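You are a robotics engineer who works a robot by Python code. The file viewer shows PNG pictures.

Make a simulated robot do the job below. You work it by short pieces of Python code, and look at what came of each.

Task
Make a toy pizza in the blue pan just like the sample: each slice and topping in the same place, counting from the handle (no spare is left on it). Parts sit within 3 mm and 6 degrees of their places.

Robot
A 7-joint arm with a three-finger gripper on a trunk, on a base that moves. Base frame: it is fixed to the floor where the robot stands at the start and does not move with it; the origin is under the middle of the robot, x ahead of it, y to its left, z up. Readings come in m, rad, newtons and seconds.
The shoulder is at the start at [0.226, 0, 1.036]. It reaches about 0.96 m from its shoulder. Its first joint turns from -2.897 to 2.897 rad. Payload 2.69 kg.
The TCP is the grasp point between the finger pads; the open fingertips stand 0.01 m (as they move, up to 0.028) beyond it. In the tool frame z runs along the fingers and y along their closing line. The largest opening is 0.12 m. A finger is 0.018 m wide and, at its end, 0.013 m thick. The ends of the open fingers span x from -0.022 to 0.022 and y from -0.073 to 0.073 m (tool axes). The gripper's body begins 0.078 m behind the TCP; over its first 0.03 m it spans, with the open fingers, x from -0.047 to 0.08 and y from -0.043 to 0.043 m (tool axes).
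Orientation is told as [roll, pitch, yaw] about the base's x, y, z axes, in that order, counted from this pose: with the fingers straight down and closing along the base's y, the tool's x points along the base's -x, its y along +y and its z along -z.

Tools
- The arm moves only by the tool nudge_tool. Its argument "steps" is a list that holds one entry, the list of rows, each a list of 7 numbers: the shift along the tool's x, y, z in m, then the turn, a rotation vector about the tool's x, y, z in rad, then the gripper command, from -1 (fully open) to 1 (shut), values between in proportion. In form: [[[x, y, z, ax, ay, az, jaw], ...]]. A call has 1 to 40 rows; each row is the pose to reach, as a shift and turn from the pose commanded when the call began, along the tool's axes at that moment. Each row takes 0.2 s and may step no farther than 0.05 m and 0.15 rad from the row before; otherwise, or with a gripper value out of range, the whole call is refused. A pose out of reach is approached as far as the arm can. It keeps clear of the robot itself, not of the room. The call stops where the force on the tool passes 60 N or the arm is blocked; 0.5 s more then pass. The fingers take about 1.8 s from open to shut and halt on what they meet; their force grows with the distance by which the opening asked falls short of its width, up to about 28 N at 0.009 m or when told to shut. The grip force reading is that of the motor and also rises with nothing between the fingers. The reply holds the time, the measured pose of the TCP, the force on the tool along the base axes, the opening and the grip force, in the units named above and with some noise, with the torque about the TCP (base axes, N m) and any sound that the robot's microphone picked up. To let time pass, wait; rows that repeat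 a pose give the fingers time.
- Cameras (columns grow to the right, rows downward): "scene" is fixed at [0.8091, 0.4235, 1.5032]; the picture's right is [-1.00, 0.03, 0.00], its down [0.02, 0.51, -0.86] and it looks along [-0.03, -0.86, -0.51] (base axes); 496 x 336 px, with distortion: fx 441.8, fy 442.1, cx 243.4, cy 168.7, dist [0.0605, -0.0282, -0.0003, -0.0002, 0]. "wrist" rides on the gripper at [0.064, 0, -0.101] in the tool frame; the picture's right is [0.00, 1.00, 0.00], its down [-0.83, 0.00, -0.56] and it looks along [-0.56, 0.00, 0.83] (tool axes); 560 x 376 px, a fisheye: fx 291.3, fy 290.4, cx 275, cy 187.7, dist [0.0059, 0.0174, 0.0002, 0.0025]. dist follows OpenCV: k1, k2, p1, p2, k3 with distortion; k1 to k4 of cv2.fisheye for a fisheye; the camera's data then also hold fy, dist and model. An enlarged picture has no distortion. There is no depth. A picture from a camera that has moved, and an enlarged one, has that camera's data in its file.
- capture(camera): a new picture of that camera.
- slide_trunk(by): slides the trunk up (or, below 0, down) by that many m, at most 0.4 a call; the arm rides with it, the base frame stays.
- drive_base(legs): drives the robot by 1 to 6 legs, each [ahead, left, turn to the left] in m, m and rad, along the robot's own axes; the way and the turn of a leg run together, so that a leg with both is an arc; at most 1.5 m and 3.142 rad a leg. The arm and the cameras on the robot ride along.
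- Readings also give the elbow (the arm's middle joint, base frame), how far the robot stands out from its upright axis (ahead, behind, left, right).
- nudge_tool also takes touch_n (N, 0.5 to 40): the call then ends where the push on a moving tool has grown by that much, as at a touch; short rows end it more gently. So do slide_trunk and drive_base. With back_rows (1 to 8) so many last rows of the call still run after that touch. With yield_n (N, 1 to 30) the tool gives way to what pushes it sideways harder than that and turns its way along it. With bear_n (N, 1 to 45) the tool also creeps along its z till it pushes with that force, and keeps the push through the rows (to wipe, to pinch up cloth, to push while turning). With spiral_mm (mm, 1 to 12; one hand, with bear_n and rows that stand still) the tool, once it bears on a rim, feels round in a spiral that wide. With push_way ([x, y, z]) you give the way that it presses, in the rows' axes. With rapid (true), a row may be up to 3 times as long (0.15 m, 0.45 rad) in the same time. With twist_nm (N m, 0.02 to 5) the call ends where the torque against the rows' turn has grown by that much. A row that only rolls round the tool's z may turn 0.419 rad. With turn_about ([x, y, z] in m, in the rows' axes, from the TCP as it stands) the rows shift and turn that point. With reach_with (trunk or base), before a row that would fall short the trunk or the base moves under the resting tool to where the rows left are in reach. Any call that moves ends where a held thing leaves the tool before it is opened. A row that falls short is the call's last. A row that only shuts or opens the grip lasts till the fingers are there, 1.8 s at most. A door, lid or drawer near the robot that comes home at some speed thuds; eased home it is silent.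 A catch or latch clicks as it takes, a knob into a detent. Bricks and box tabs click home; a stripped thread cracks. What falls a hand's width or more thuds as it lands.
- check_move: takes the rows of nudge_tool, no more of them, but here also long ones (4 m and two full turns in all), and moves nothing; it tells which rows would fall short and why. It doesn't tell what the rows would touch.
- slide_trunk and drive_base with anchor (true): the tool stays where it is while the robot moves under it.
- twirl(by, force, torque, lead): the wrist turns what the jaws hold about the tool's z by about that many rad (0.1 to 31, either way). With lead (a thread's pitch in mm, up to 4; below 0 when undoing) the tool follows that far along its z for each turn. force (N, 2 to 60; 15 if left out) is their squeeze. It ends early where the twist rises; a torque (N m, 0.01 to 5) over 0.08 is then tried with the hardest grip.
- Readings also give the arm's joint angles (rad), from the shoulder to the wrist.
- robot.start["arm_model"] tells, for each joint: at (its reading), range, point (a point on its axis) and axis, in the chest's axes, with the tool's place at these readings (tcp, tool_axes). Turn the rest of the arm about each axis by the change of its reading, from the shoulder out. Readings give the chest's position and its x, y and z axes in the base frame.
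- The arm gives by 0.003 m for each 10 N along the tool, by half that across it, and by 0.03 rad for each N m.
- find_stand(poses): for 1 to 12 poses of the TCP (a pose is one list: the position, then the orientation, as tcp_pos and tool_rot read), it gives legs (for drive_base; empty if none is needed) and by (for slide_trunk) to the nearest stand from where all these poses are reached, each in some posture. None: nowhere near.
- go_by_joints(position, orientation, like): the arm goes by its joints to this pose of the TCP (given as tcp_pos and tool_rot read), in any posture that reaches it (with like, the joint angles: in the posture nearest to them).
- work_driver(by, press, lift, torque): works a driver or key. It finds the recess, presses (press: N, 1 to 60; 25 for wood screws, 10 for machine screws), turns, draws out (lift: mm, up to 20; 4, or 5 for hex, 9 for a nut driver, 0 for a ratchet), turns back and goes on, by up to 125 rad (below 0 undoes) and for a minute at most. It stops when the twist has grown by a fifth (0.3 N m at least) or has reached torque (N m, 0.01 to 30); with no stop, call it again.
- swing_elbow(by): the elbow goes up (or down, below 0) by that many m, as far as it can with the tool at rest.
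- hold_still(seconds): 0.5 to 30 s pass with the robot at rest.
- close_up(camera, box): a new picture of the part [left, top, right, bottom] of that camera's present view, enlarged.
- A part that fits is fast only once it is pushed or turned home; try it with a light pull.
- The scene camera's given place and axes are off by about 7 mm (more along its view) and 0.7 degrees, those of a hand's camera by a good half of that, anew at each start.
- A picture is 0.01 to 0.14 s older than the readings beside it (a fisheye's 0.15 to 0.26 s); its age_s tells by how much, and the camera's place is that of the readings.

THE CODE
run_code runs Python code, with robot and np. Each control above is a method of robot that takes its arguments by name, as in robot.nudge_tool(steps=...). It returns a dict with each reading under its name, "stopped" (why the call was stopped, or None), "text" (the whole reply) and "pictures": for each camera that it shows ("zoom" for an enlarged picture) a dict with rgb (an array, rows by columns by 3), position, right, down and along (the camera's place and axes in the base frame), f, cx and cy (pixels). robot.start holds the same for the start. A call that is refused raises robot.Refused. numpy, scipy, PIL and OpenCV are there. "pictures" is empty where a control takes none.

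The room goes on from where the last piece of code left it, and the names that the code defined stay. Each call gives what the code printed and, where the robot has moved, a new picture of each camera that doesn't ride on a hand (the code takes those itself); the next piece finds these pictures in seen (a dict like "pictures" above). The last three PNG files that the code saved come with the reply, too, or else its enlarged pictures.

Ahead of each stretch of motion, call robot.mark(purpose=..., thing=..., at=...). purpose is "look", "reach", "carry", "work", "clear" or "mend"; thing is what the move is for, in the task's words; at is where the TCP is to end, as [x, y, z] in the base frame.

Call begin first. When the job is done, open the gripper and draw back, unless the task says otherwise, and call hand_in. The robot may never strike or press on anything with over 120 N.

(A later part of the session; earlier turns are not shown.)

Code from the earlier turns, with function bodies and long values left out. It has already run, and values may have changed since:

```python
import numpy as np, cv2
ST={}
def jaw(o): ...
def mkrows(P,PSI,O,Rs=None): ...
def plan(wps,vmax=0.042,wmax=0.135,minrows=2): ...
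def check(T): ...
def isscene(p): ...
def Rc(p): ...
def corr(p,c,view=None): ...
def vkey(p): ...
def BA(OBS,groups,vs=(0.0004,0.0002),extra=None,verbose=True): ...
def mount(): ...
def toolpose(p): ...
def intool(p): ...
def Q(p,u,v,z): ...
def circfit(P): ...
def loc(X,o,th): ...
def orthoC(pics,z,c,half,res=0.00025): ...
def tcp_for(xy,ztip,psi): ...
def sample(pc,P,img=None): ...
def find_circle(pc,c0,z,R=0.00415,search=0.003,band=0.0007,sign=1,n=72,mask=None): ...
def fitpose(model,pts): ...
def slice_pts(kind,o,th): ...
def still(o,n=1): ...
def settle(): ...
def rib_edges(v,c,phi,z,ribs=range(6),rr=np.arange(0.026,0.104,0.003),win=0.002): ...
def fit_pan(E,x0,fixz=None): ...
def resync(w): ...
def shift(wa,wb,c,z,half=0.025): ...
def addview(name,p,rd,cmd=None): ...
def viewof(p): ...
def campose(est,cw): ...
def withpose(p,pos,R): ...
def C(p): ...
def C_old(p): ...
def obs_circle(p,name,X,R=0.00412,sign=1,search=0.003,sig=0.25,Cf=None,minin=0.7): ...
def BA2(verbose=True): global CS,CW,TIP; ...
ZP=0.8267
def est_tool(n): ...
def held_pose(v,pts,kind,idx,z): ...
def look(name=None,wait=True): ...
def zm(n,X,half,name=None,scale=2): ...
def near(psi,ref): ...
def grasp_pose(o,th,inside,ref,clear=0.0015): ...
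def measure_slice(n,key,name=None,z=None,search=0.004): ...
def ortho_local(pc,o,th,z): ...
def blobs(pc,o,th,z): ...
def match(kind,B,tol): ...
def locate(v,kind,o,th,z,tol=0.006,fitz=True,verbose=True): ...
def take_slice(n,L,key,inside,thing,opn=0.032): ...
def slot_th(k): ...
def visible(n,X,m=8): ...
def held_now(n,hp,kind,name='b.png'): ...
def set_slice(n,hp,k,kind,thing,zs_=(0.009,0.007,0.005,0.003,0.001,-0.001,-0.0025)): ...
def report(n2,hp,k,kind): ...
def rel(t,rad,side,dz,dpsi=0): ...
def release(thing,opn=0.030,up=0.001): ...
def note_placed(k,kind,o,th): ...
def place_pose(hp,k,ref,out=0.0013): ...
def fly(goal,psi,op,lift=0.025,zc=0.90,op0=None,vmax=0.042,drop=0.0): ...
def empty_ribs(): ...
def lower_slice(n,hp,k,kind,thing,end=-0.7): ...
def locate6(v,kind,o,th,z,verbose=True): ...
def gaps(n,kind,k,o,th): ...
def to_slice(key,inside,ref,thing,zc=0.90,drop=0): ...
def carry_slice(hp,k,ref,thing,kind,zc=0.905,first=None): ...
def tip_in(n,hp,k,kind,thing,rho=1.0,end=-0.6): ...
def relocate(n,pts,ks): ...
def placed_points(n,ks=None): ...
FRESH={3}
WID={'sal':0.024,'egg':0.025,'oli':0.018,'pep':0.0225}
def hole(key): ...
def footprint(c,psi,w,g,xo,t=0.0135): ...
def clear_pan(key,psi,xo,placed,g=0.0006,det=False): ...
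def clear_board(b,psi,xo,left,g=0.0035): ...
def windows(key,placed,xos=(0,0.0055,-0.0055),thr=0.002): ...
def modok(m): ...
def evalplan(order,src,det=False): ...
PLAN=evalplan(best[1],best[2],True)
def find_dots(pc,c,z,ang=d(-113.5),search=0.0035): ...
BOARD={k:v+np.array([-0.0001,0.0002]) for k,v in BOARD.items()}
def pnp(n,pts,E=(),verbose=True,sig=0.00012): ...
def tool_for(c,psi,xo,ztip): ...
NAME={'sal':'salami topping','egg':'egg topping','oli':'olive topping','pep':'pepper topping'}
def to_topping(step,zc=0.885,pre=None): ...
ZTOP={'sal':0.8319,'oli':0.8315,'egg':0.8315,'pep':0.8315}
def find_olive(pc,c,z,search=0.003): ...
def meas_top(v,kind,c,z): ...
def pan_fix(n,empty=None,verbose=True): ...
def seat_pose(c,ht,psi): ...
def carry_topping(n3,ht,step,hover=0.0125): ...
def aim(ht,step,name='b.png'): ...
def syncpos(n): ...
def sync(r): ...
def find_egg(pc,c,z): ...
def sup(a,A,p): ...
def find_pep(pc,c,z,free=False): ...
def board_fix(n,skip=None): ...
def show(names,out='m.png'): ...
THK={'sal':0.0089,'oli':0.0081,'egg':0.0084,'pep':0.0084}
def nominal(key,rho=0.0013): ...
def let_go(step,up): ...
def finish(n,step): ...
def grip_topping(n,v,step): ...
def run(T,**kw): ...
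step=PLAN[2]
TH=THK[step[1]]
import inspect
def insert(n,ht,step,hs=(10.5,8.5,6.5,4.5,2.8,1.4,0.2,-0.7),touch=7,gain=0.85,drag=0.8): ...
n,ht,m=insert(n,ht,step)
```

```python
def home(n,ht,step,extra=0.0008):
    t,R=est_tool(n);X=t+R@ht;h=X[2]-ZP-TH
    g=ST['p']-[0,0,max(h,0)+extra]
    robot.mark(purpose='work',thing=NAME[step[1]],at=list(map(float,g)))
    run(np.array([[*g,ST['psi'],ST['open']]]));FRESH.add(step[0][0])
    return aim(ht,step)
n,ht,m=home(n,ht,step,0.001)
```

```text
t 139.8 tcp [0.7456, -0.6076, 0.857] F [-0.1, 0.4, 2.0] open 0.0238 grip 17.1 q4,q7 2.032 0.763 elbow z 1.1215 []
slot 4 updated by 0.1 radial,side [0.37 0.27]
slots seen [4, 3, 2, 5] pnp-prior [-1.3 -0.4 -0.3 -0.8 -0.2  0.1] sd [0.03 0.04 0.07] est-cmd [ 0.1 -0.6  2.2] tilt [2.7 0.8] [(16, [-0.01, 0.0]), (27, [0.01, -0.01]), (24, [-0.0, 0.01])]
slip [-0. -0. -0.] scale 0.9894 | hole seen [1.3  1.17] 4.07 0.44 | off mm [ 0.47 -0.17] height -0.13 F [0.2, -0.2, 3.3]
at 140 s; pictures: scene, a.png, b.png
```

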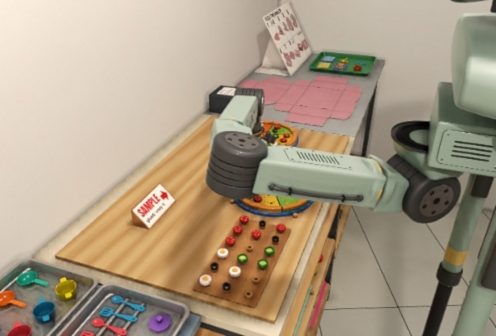

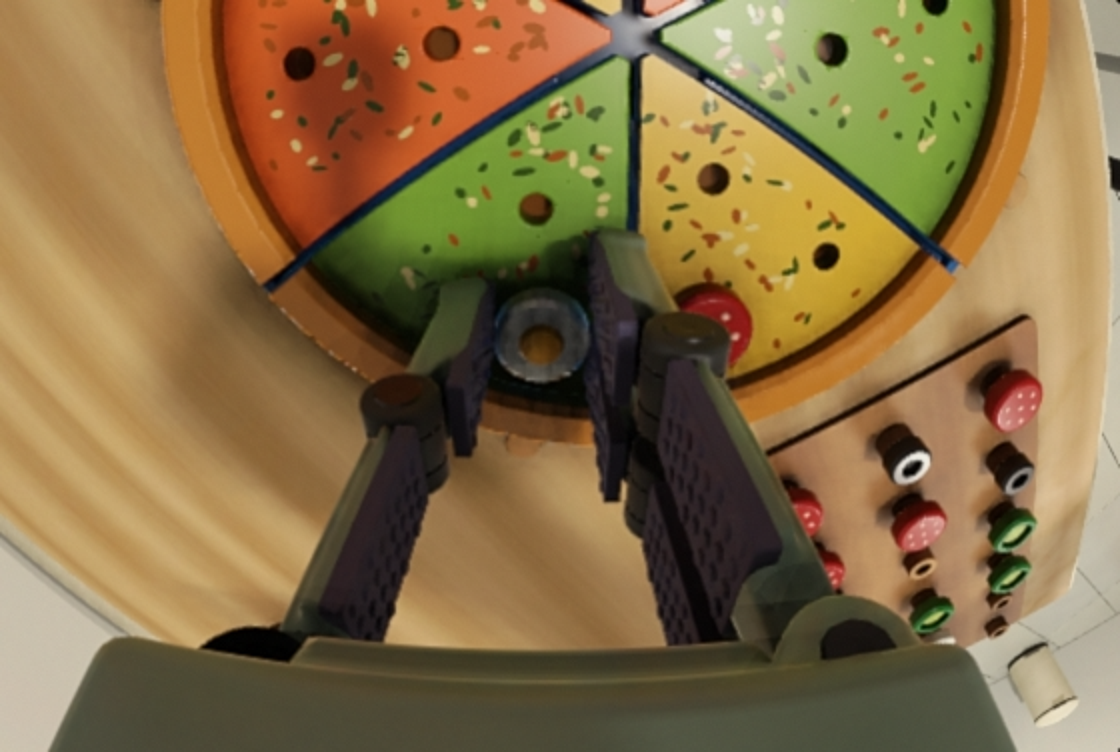

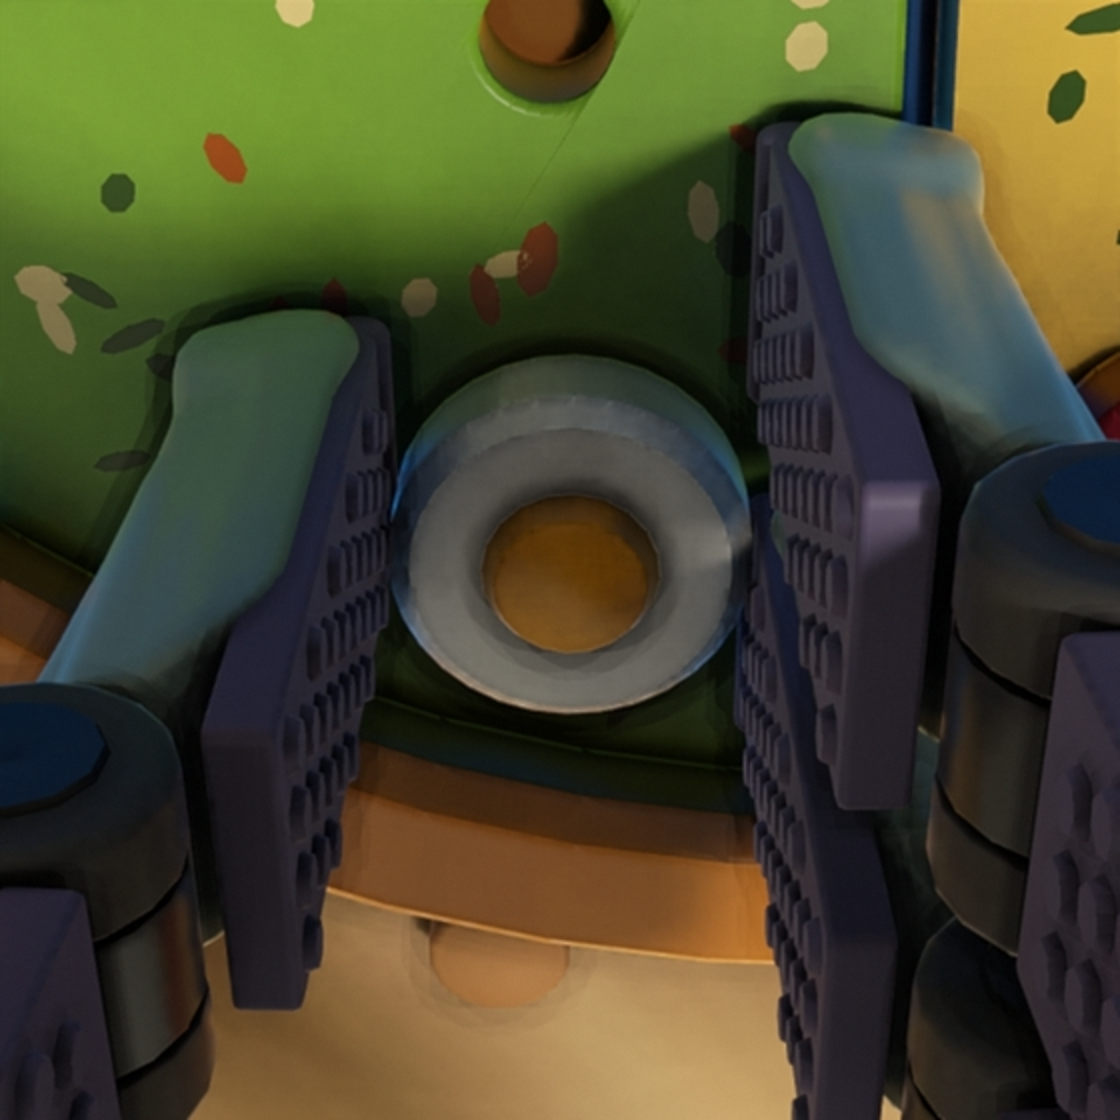

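```python
finish(n,step)
step=PLAN[3];TH=THK[step[1]];print(step)
n,v=to_topping(step)
print(meas_top(v,step[1],BOARD[step[2]],ZTOP[step[1]]),BOARD[step[2]])
```

```text
t 140.9 tcp [0.7467, -0.6085, 0.8579] F [-0.1, -0.1, -0.6] open 0.0269 grip 0.0 q4,q7 2.028 0.766 elbow z 1.1215 []
((3, 0), 'pep', (0, 2), np.float64(21.4), np.float64(21.4), -0.0055, np.float64(5.2), np.float64(9.0))
9 every row is in reach
t 143.2 tcp [0.724, -0.3267, 0.8705] F [-0.1, 0.3, 0.7] open 0.029 grip 0.0 q4,q7 2.494 1.422 elbow z 1.0905 []
pnp-prior [ 0.8 -0.2 -0.  -0.8  0.2  1.1] sd [0.15 0.15 0.2 ] est-cmd [ 0.8 -0.3  1.5] tilt [-1.4 -1. ] [(1, [0.05, -0.06]), (1, [0.07, -0.1]), (1, [-0.12, 0.14]), (1, [-0.17, -0.01]), (1, [0.3, -0.01]), (1, [0.06, -0.18]), (1, [-0.04, 0.09]), (1, [-0.08, 0.07]), (1, [-0.06, 0.05])]
(array([ 0.7299876 , -0.32448344]), np.float64(1.0093139086867449), np.float64(0.3699399898723754)) [ 0.72991258 -0.32453541]
at 144 s; pictures: scene, a.png, b.png
```

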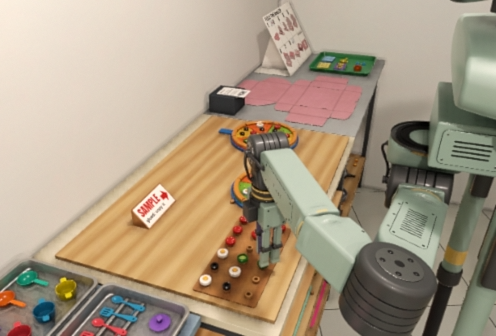

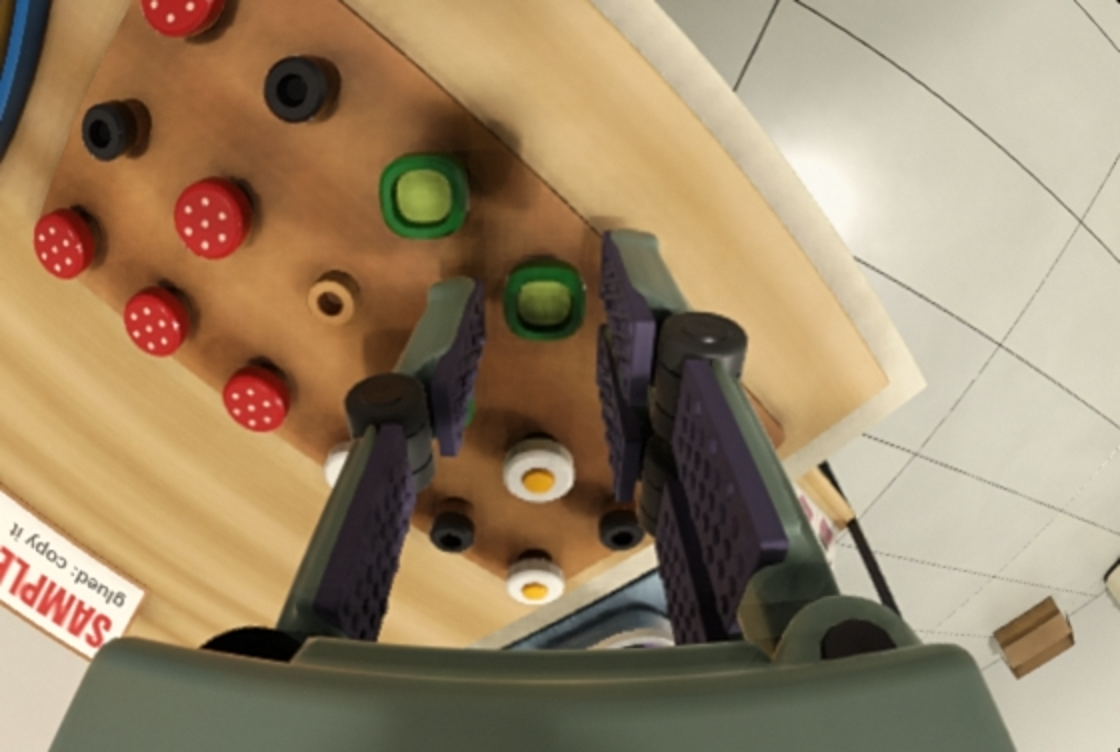

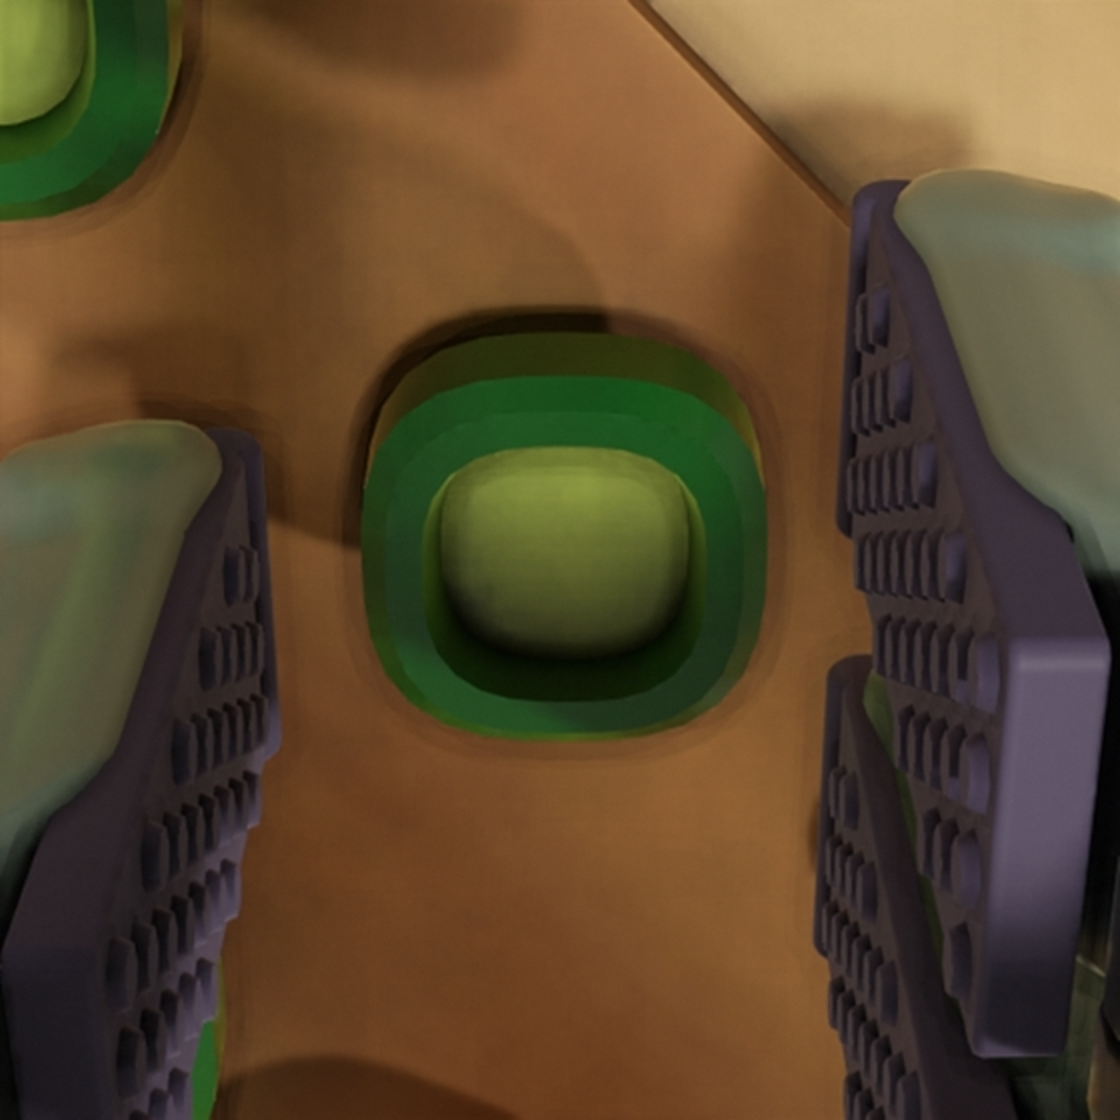

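```python
res=grip_topping(n,v,step)
if res: n3,ht,m=res;print(np.degrees(m[2]))
```

```text
seen [0.08 0.05] scale 1.0093 21.2
t 145.1 tcp [0.7248, -0.3249, 0.854] F [0.4, -0.1, 0.1] open 0.029 grip 0.0 q4,q7 2.508 1.422 elbow z 1.0791 []
t 146.1 tcp [0.7239, -0.3268, 0.8526] F [0.5, -0.4, -0.3] open 0.0247 grip 25.5 q4,q7 2.508 1.422 elbow z 1.0791 ['mean force: [0.15, -0.55, 0.07]']
pnp-prior [ 0.8  0.9  0.1 -0.2 -0.3  1.1] sd [0.14 0.14 0.19] est-cmd [-0.1  0.7 -0.5] tilt [-1.9 -0.8] [(1, [0.05, -0.09]), (1, [0.1, -0.09]), (1, [-0.15, 0.16]), (1, [-0.13, 0.06]), (1, [0.3, -0.03]), (1, [0.12, -0.11]), (1, [-0.1, 0.09]), (1, [-0.13, 0.08])]
held mm [-5.320e+00 -2.000e-02  2.128e+01] scale 1.0081 z by scale 1.01
21.10488342560097
at 146 s; pictures: scene, a.png, c.png
```

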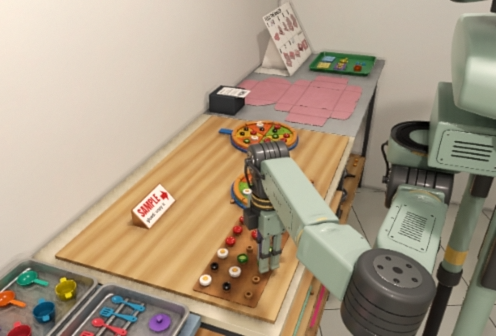

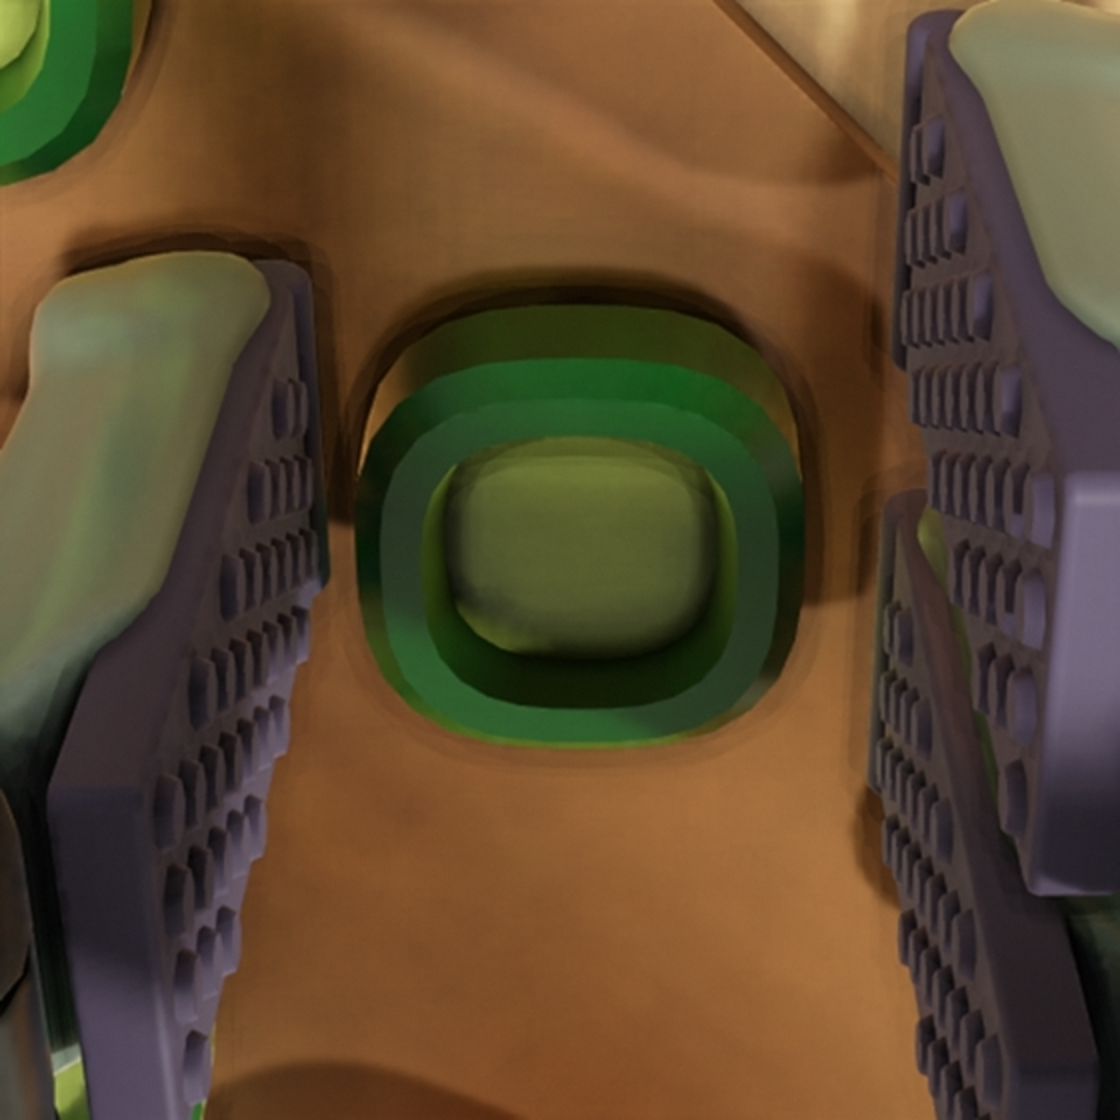

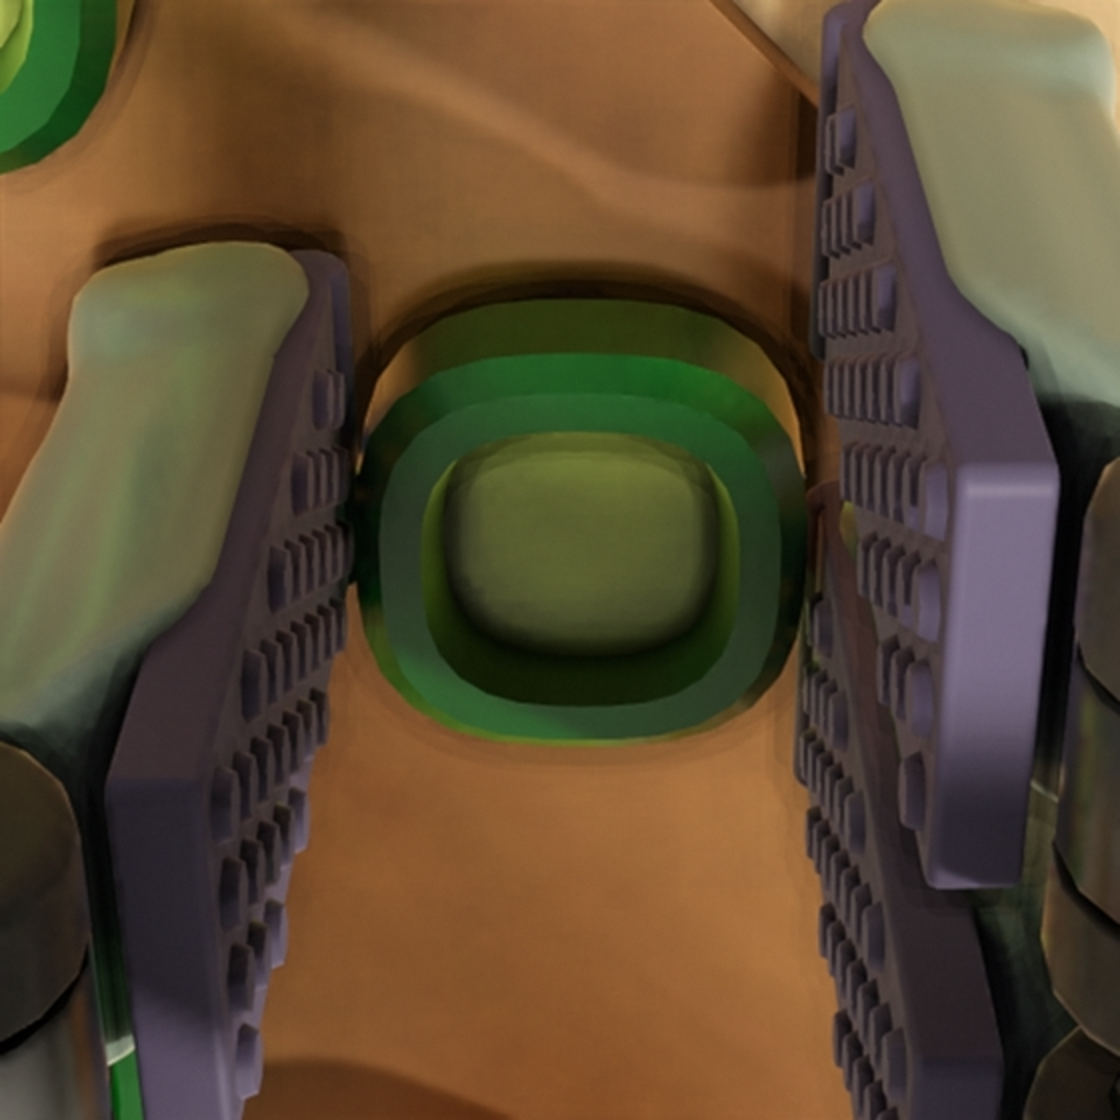

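```python
WID['pep']=0.0245
n,ht,m=carry_topping(n3,ht,step,hover=0.012);print(np.degrees(m[2]))
```

```text
14 every row is in reach
t 149.3 tcp [0.6878, -0.5952, 0.8687] F [-1.2, 0.0, 0.7] open 0.0247 grip 25.5 q4,q7 2.19 0.827 elbow z 1.1378 []
no match
slot 0 updated by 0.17 radial,side [1.68 1.2 ]
slot 4 updated by 0.1 radial,side [0.47 0.31]
slots seen [0, 4, 1, 2, 5] pnp-prior [-1.4 -0.6 -0.3 -0.6 -0.1 -0.5] sd [0.04 0.05 0.06] est-cmd [-1.  -0.3 -0.2] tilt [ 0.6 -1.2] [(11, [-0.0, -0.11]), (31, [-0.01, 0.02]), (28, [0.02, 0.02])]
slip [-0.03  0.    0.  ] scale 1.0055 | hole seen [-0.27 -0.27] 3.66 0.39 | off mm [-0.99 -0.22] height 11.79 F [0.9, -0.4, -0.2]
19.933967459171537
at 150 s; pictures: scene, a.png, b.png
```

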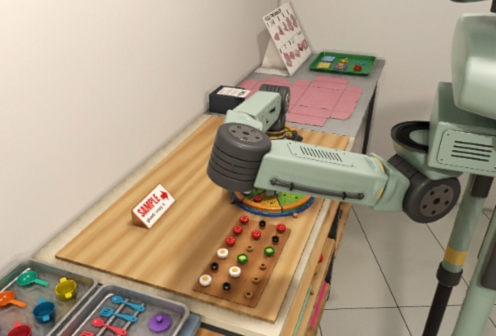

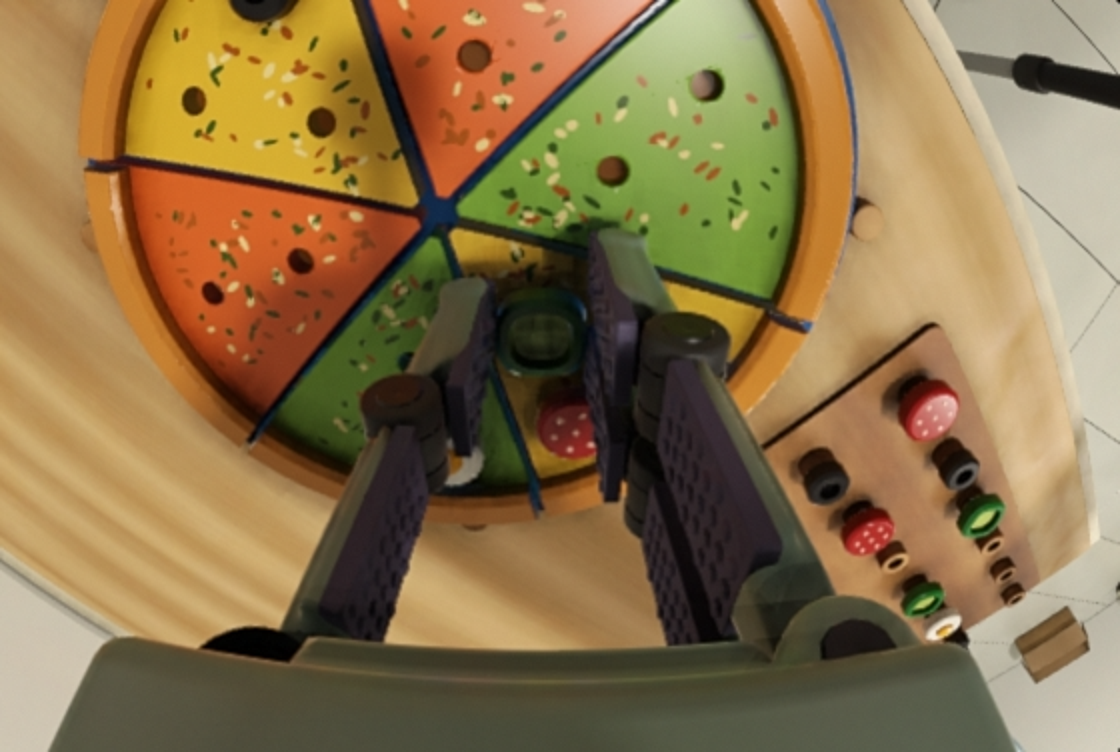

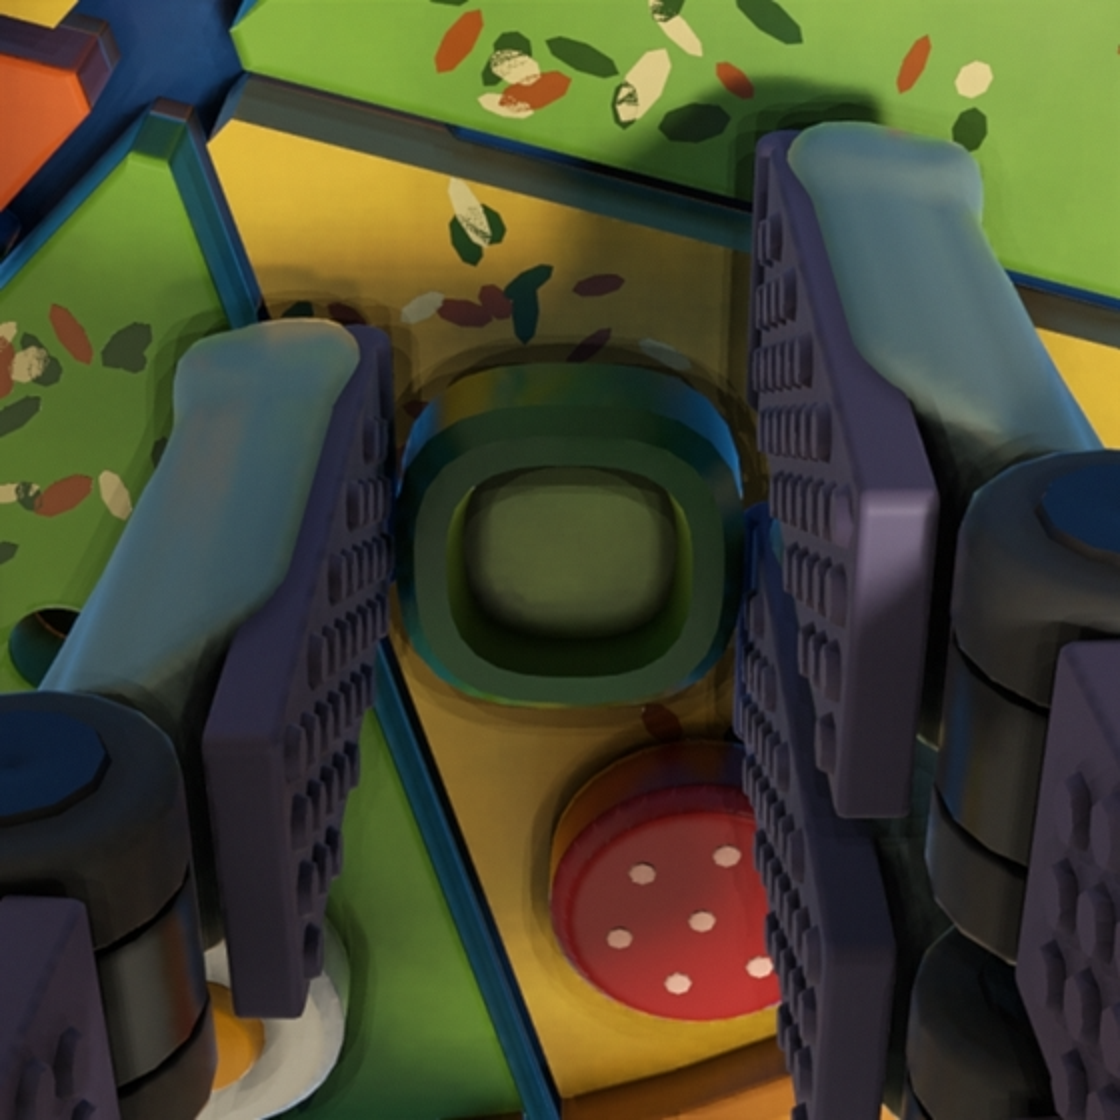

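```python
HS=(10.5,8.5,6.5,4.5,2.6,0.9,-0.6,-1.8)
n,ht,m=insert(n,ht,step,hs=HS,touch=8,drag=1.0);print(ST['stopped'],np.degrees(m[2]))
```

```text
t 151.6 tcp [0.6871, -0.5951, 0.8566] F [0.8, 0.8, 2.3] open 0.0247 grip 24.9 q4,q7 2.199 0.824 elbow z 1.1307 []
drag [0.41 1.3 ]
no match
slots seen [0, 4, 1, 2, 5] pnp-prior [-0.7  0.4  0.1  0.7 -0.6 -1.1] sd [0.02 0.03 0.04] est-cmd [-0.6 -0.1  1.7] tilt [-0.4 -2.5] [(22, [-0.0, -0.01]), (13, [-0.01, 0.01]), (11, [-0.01, -0.09]), (30, [-0.01, 0.01]), (27, [0.02, 0.02])]
slip [-0. -0.  0.] scale 1.0067 | hole seen [ 1.78 -1.56] 4.31 0.54 | off mm [-0.25  1.18] height -0.12 F [-1.0, 0.1, 2.1]
None 20.777813221571765
at 152 s; pictures: scene, a.png, b.png
```

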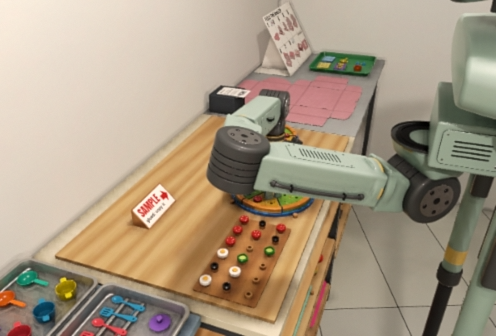

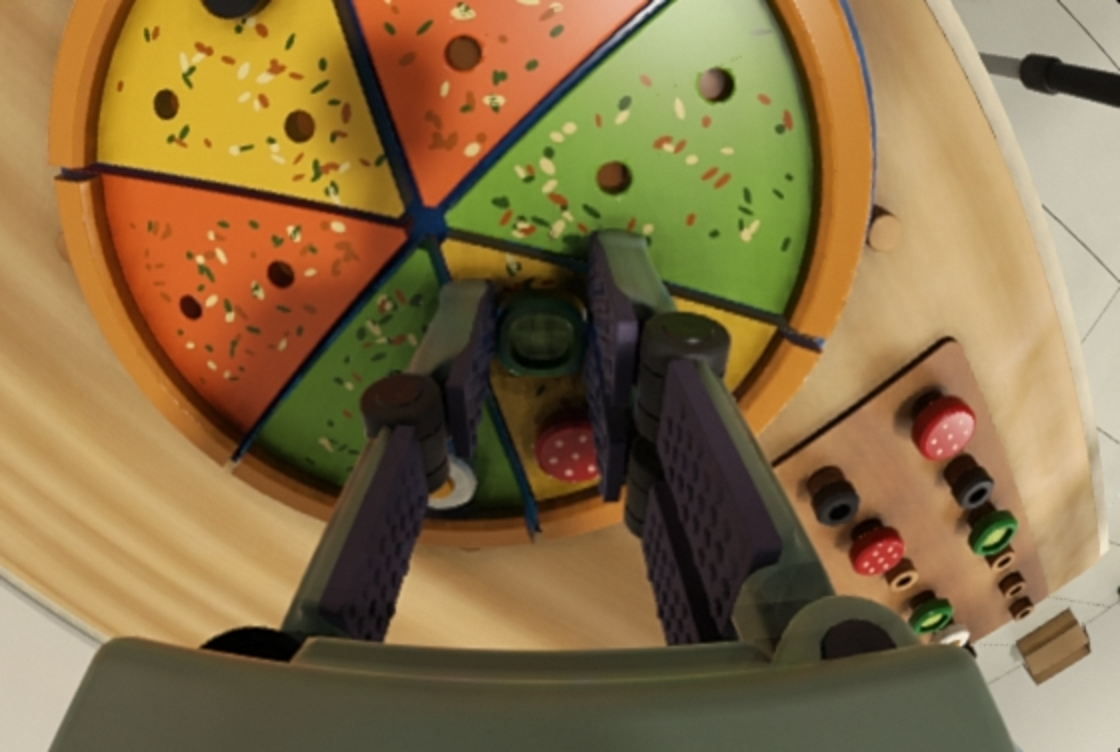

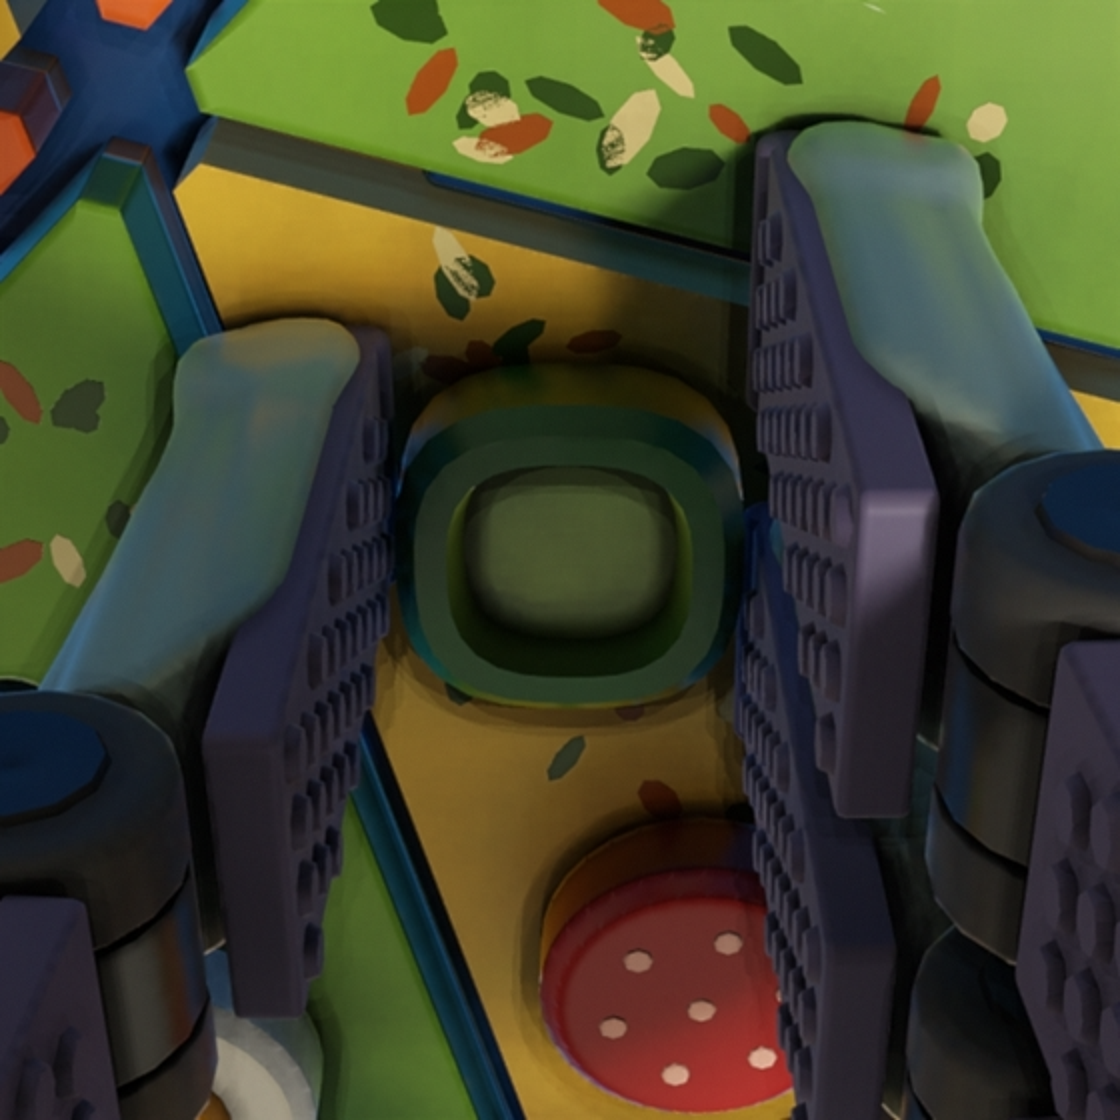

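```python
finish(n,step)
step=PLAN[4];TH=THK[step[1]];print(step)
n,v=to_topping(step)
print(meas_top(v,step[1],BOARD[step[2]],ZTOP[step[1]]),BOARD[step[2]])
```

```text
t 152.8 tcp [0.687, -0.5951, 0.8566] F [-0.9, 0.0, 0.0] open 0.0281 grip 0.0 q4,q7 2.199 0.824 elbow z 1.1307 []
((2, 0), 'oli', (1, 0), np.float64(-8.6), np.float64(-8.6), 0, np.float64(6.2), np.float64(9.0))
10 every row is in reach
t 155.4 tcp [0.8112, -0.261, 0.8715] F [-0.3, -0.2, 0.1] open 0.025 grip 0.1 q4,q7 2.225 2.271 elbow z 1.0669 []
pnp-prior [ 1.   0.4 -0.3 -0.6 -0.6  3.2] sd [0.14 0.14 0.27] est-cmd [1.8 0.5 1.2] tilt [2.5 3.8] [(1, [0.03, -0.0]), (1, [-0.02, 0.0]), (1, [-0.03, 0.02]), (1, [0.06, -0.17]), (1, [-0.1, 0.1]), (1, [0.06, -0.0]), (1, [0.04, 0.01])]
(array([ 0.81000744, -0.26121339]), np.float64(0.9956597683404446), None) [ 0.80981888 -0.26113996]
at 156 s; pictures: scene, a.png, b.png
```

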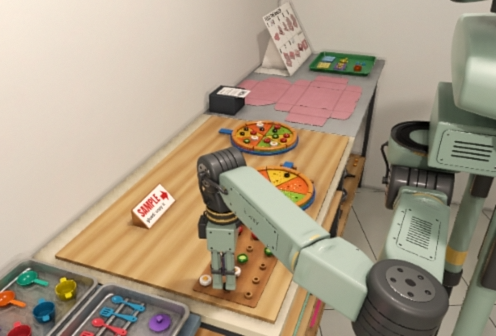

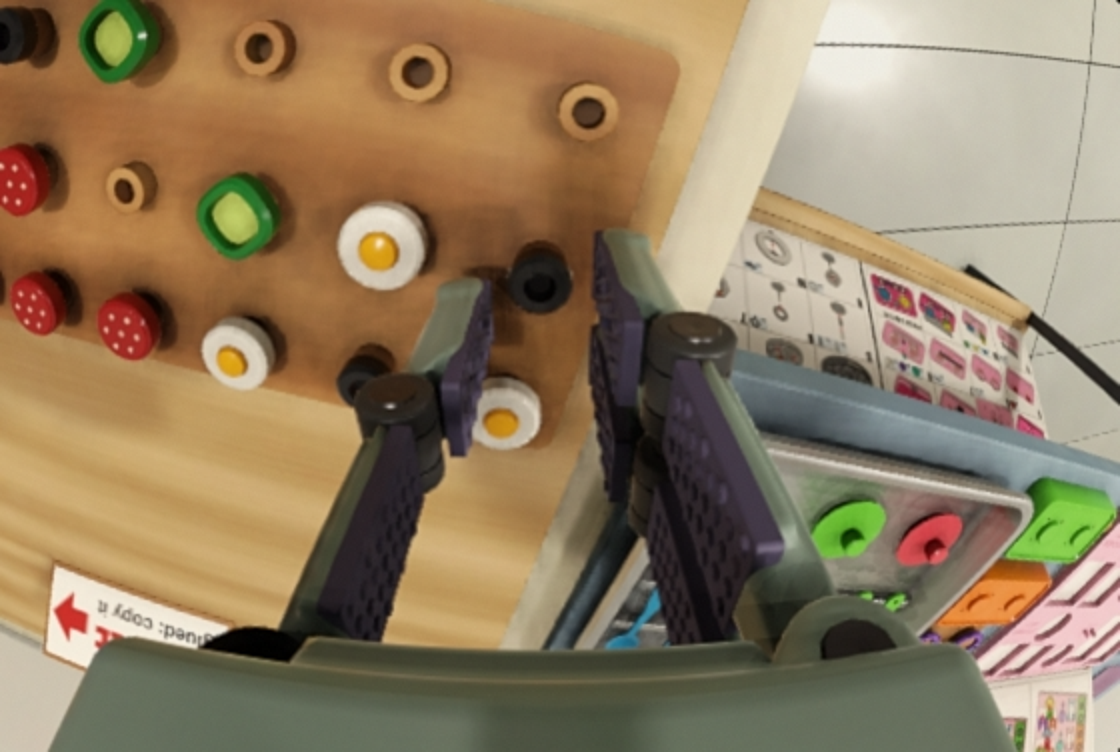

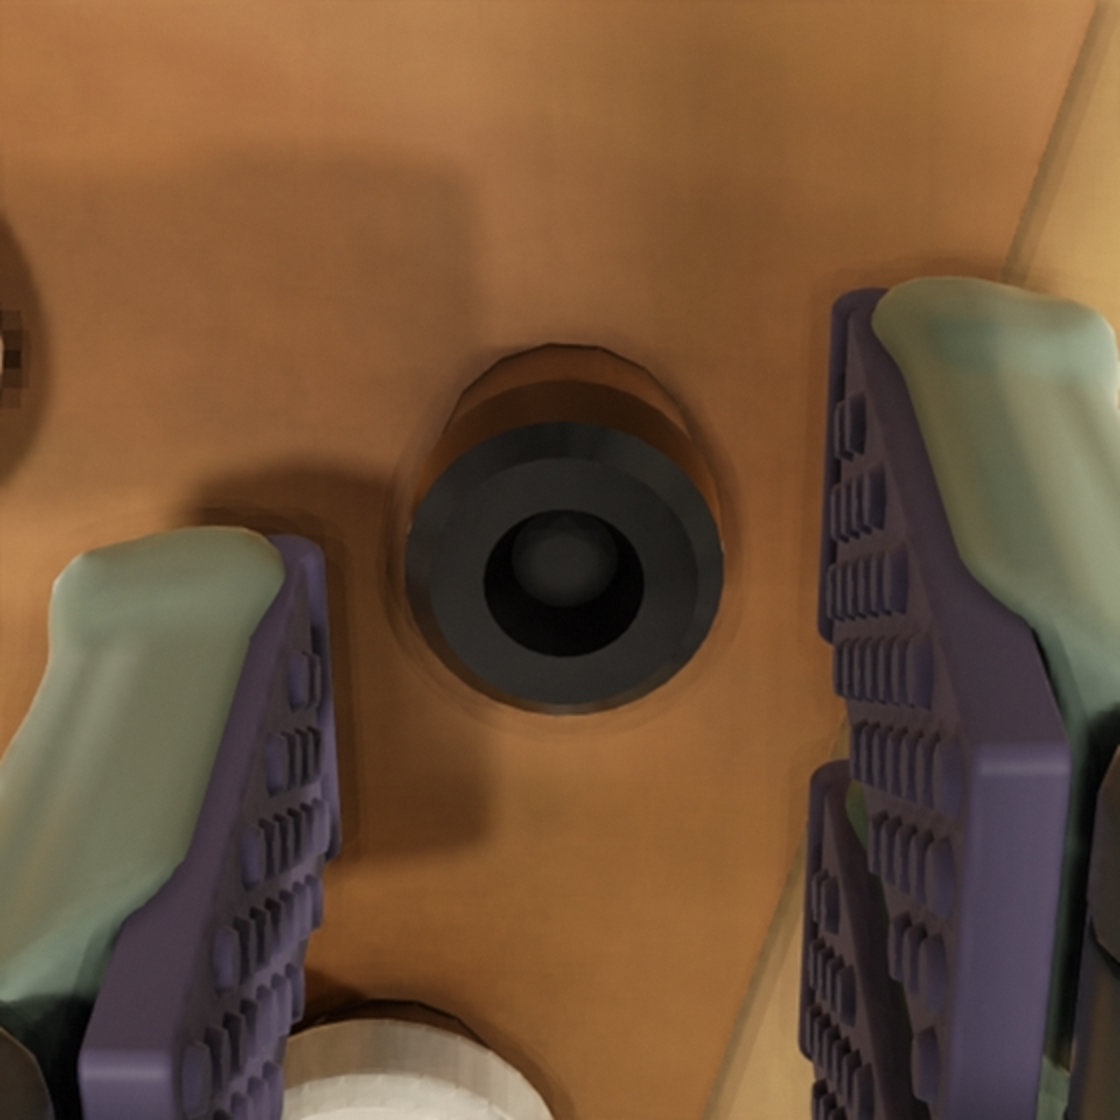

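```python
def good_hold(res,kind):
    if not res: return False
    r=ST['r'];ht=res[1]
    ok=r['finger_force']>10 and abs(r['opening']-WID[kind])<0.0035 and abs(ht[1])<0.0015 and 0.018<ht[2]<0.0235
    print('hold ok' if ok else 'HOLD DOUBTFUL');return ok
res=grip_topping(n,v,step)
if good_hold(res,step[1]):
    n3,ht,m=res;n,ht,m=carry_topping(n3,ht,step,hover=0.012)
```

```text
seen [ 0.19 -0.07] scale 0.9957 None
t 157.3 tcp [0.8095, -0.2624, 0.8517] F [0.1, -0.1, 0.1] open 0.025 grip 0.0 q4,q7 2.243 2.26 elbow z 1.0593 []
t 158.2 tcp [0.8095, -0.2624, 0.8517] F [-0.1, -0.4, 0.3] open 0.0172 grip 16.4 q4,q7 2.243 2.26 elbow z 1.0593 ['mean force: [-0.08, 0.12, -0.05]']
pnp-prior [ 0.7  0.4  0.6 -1.6 -0.2  3.4] sd [0.13 0.15 0.3 ] est-cmd [-0.6 -0.6 -0.9] tilt [1.7 4.7] [(1, [0.06, -0.02]), (1, [-0.02, -0.01]), (1, [-0.05, -0.01]), (1, [-0.12, 0.11]), (1, [0.12, -0.16]), (1, [0.09, 0.07])]
held mm [-0.6   0.47 20.92] scale 0.9952 z by scale -0.61
hold ok
16 every row is in reach
t 161.7 tcp [0.6479, -0.5926, 0.8679] F [-0.1, 0.1, 0.4] open 0.0172 grip 16.9 q4,q7 2.272 1.234 elbow z 1.1358 []
no match
slots seen [0, 4, 1, 2, 5] pnp-prior [-0.1  0.4 -0.4  0.2 -2.6  1.5] sd [0.03 0.04 0.07] est-cmd [-0.5 -0.8 -0.7] tilt [2.8 2. ] [(23, [-0.0, 0.0]), (20, [0.05, -0.01]), (28, [0.01, -0.09]), (15, [-0.13, 0.18]), (12, [0.04, 0.04])]
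slip [-0.03  0.   -0.  ] scale 0.9964 | hole seen [-1.4   0.62] 3.62 0.46 | off mm [-0.47 -0.71] height 11.28 F [-0.8, 0.2, 0.1]
at 162 s; pictures: scene, c.png, a.png, b.png
```

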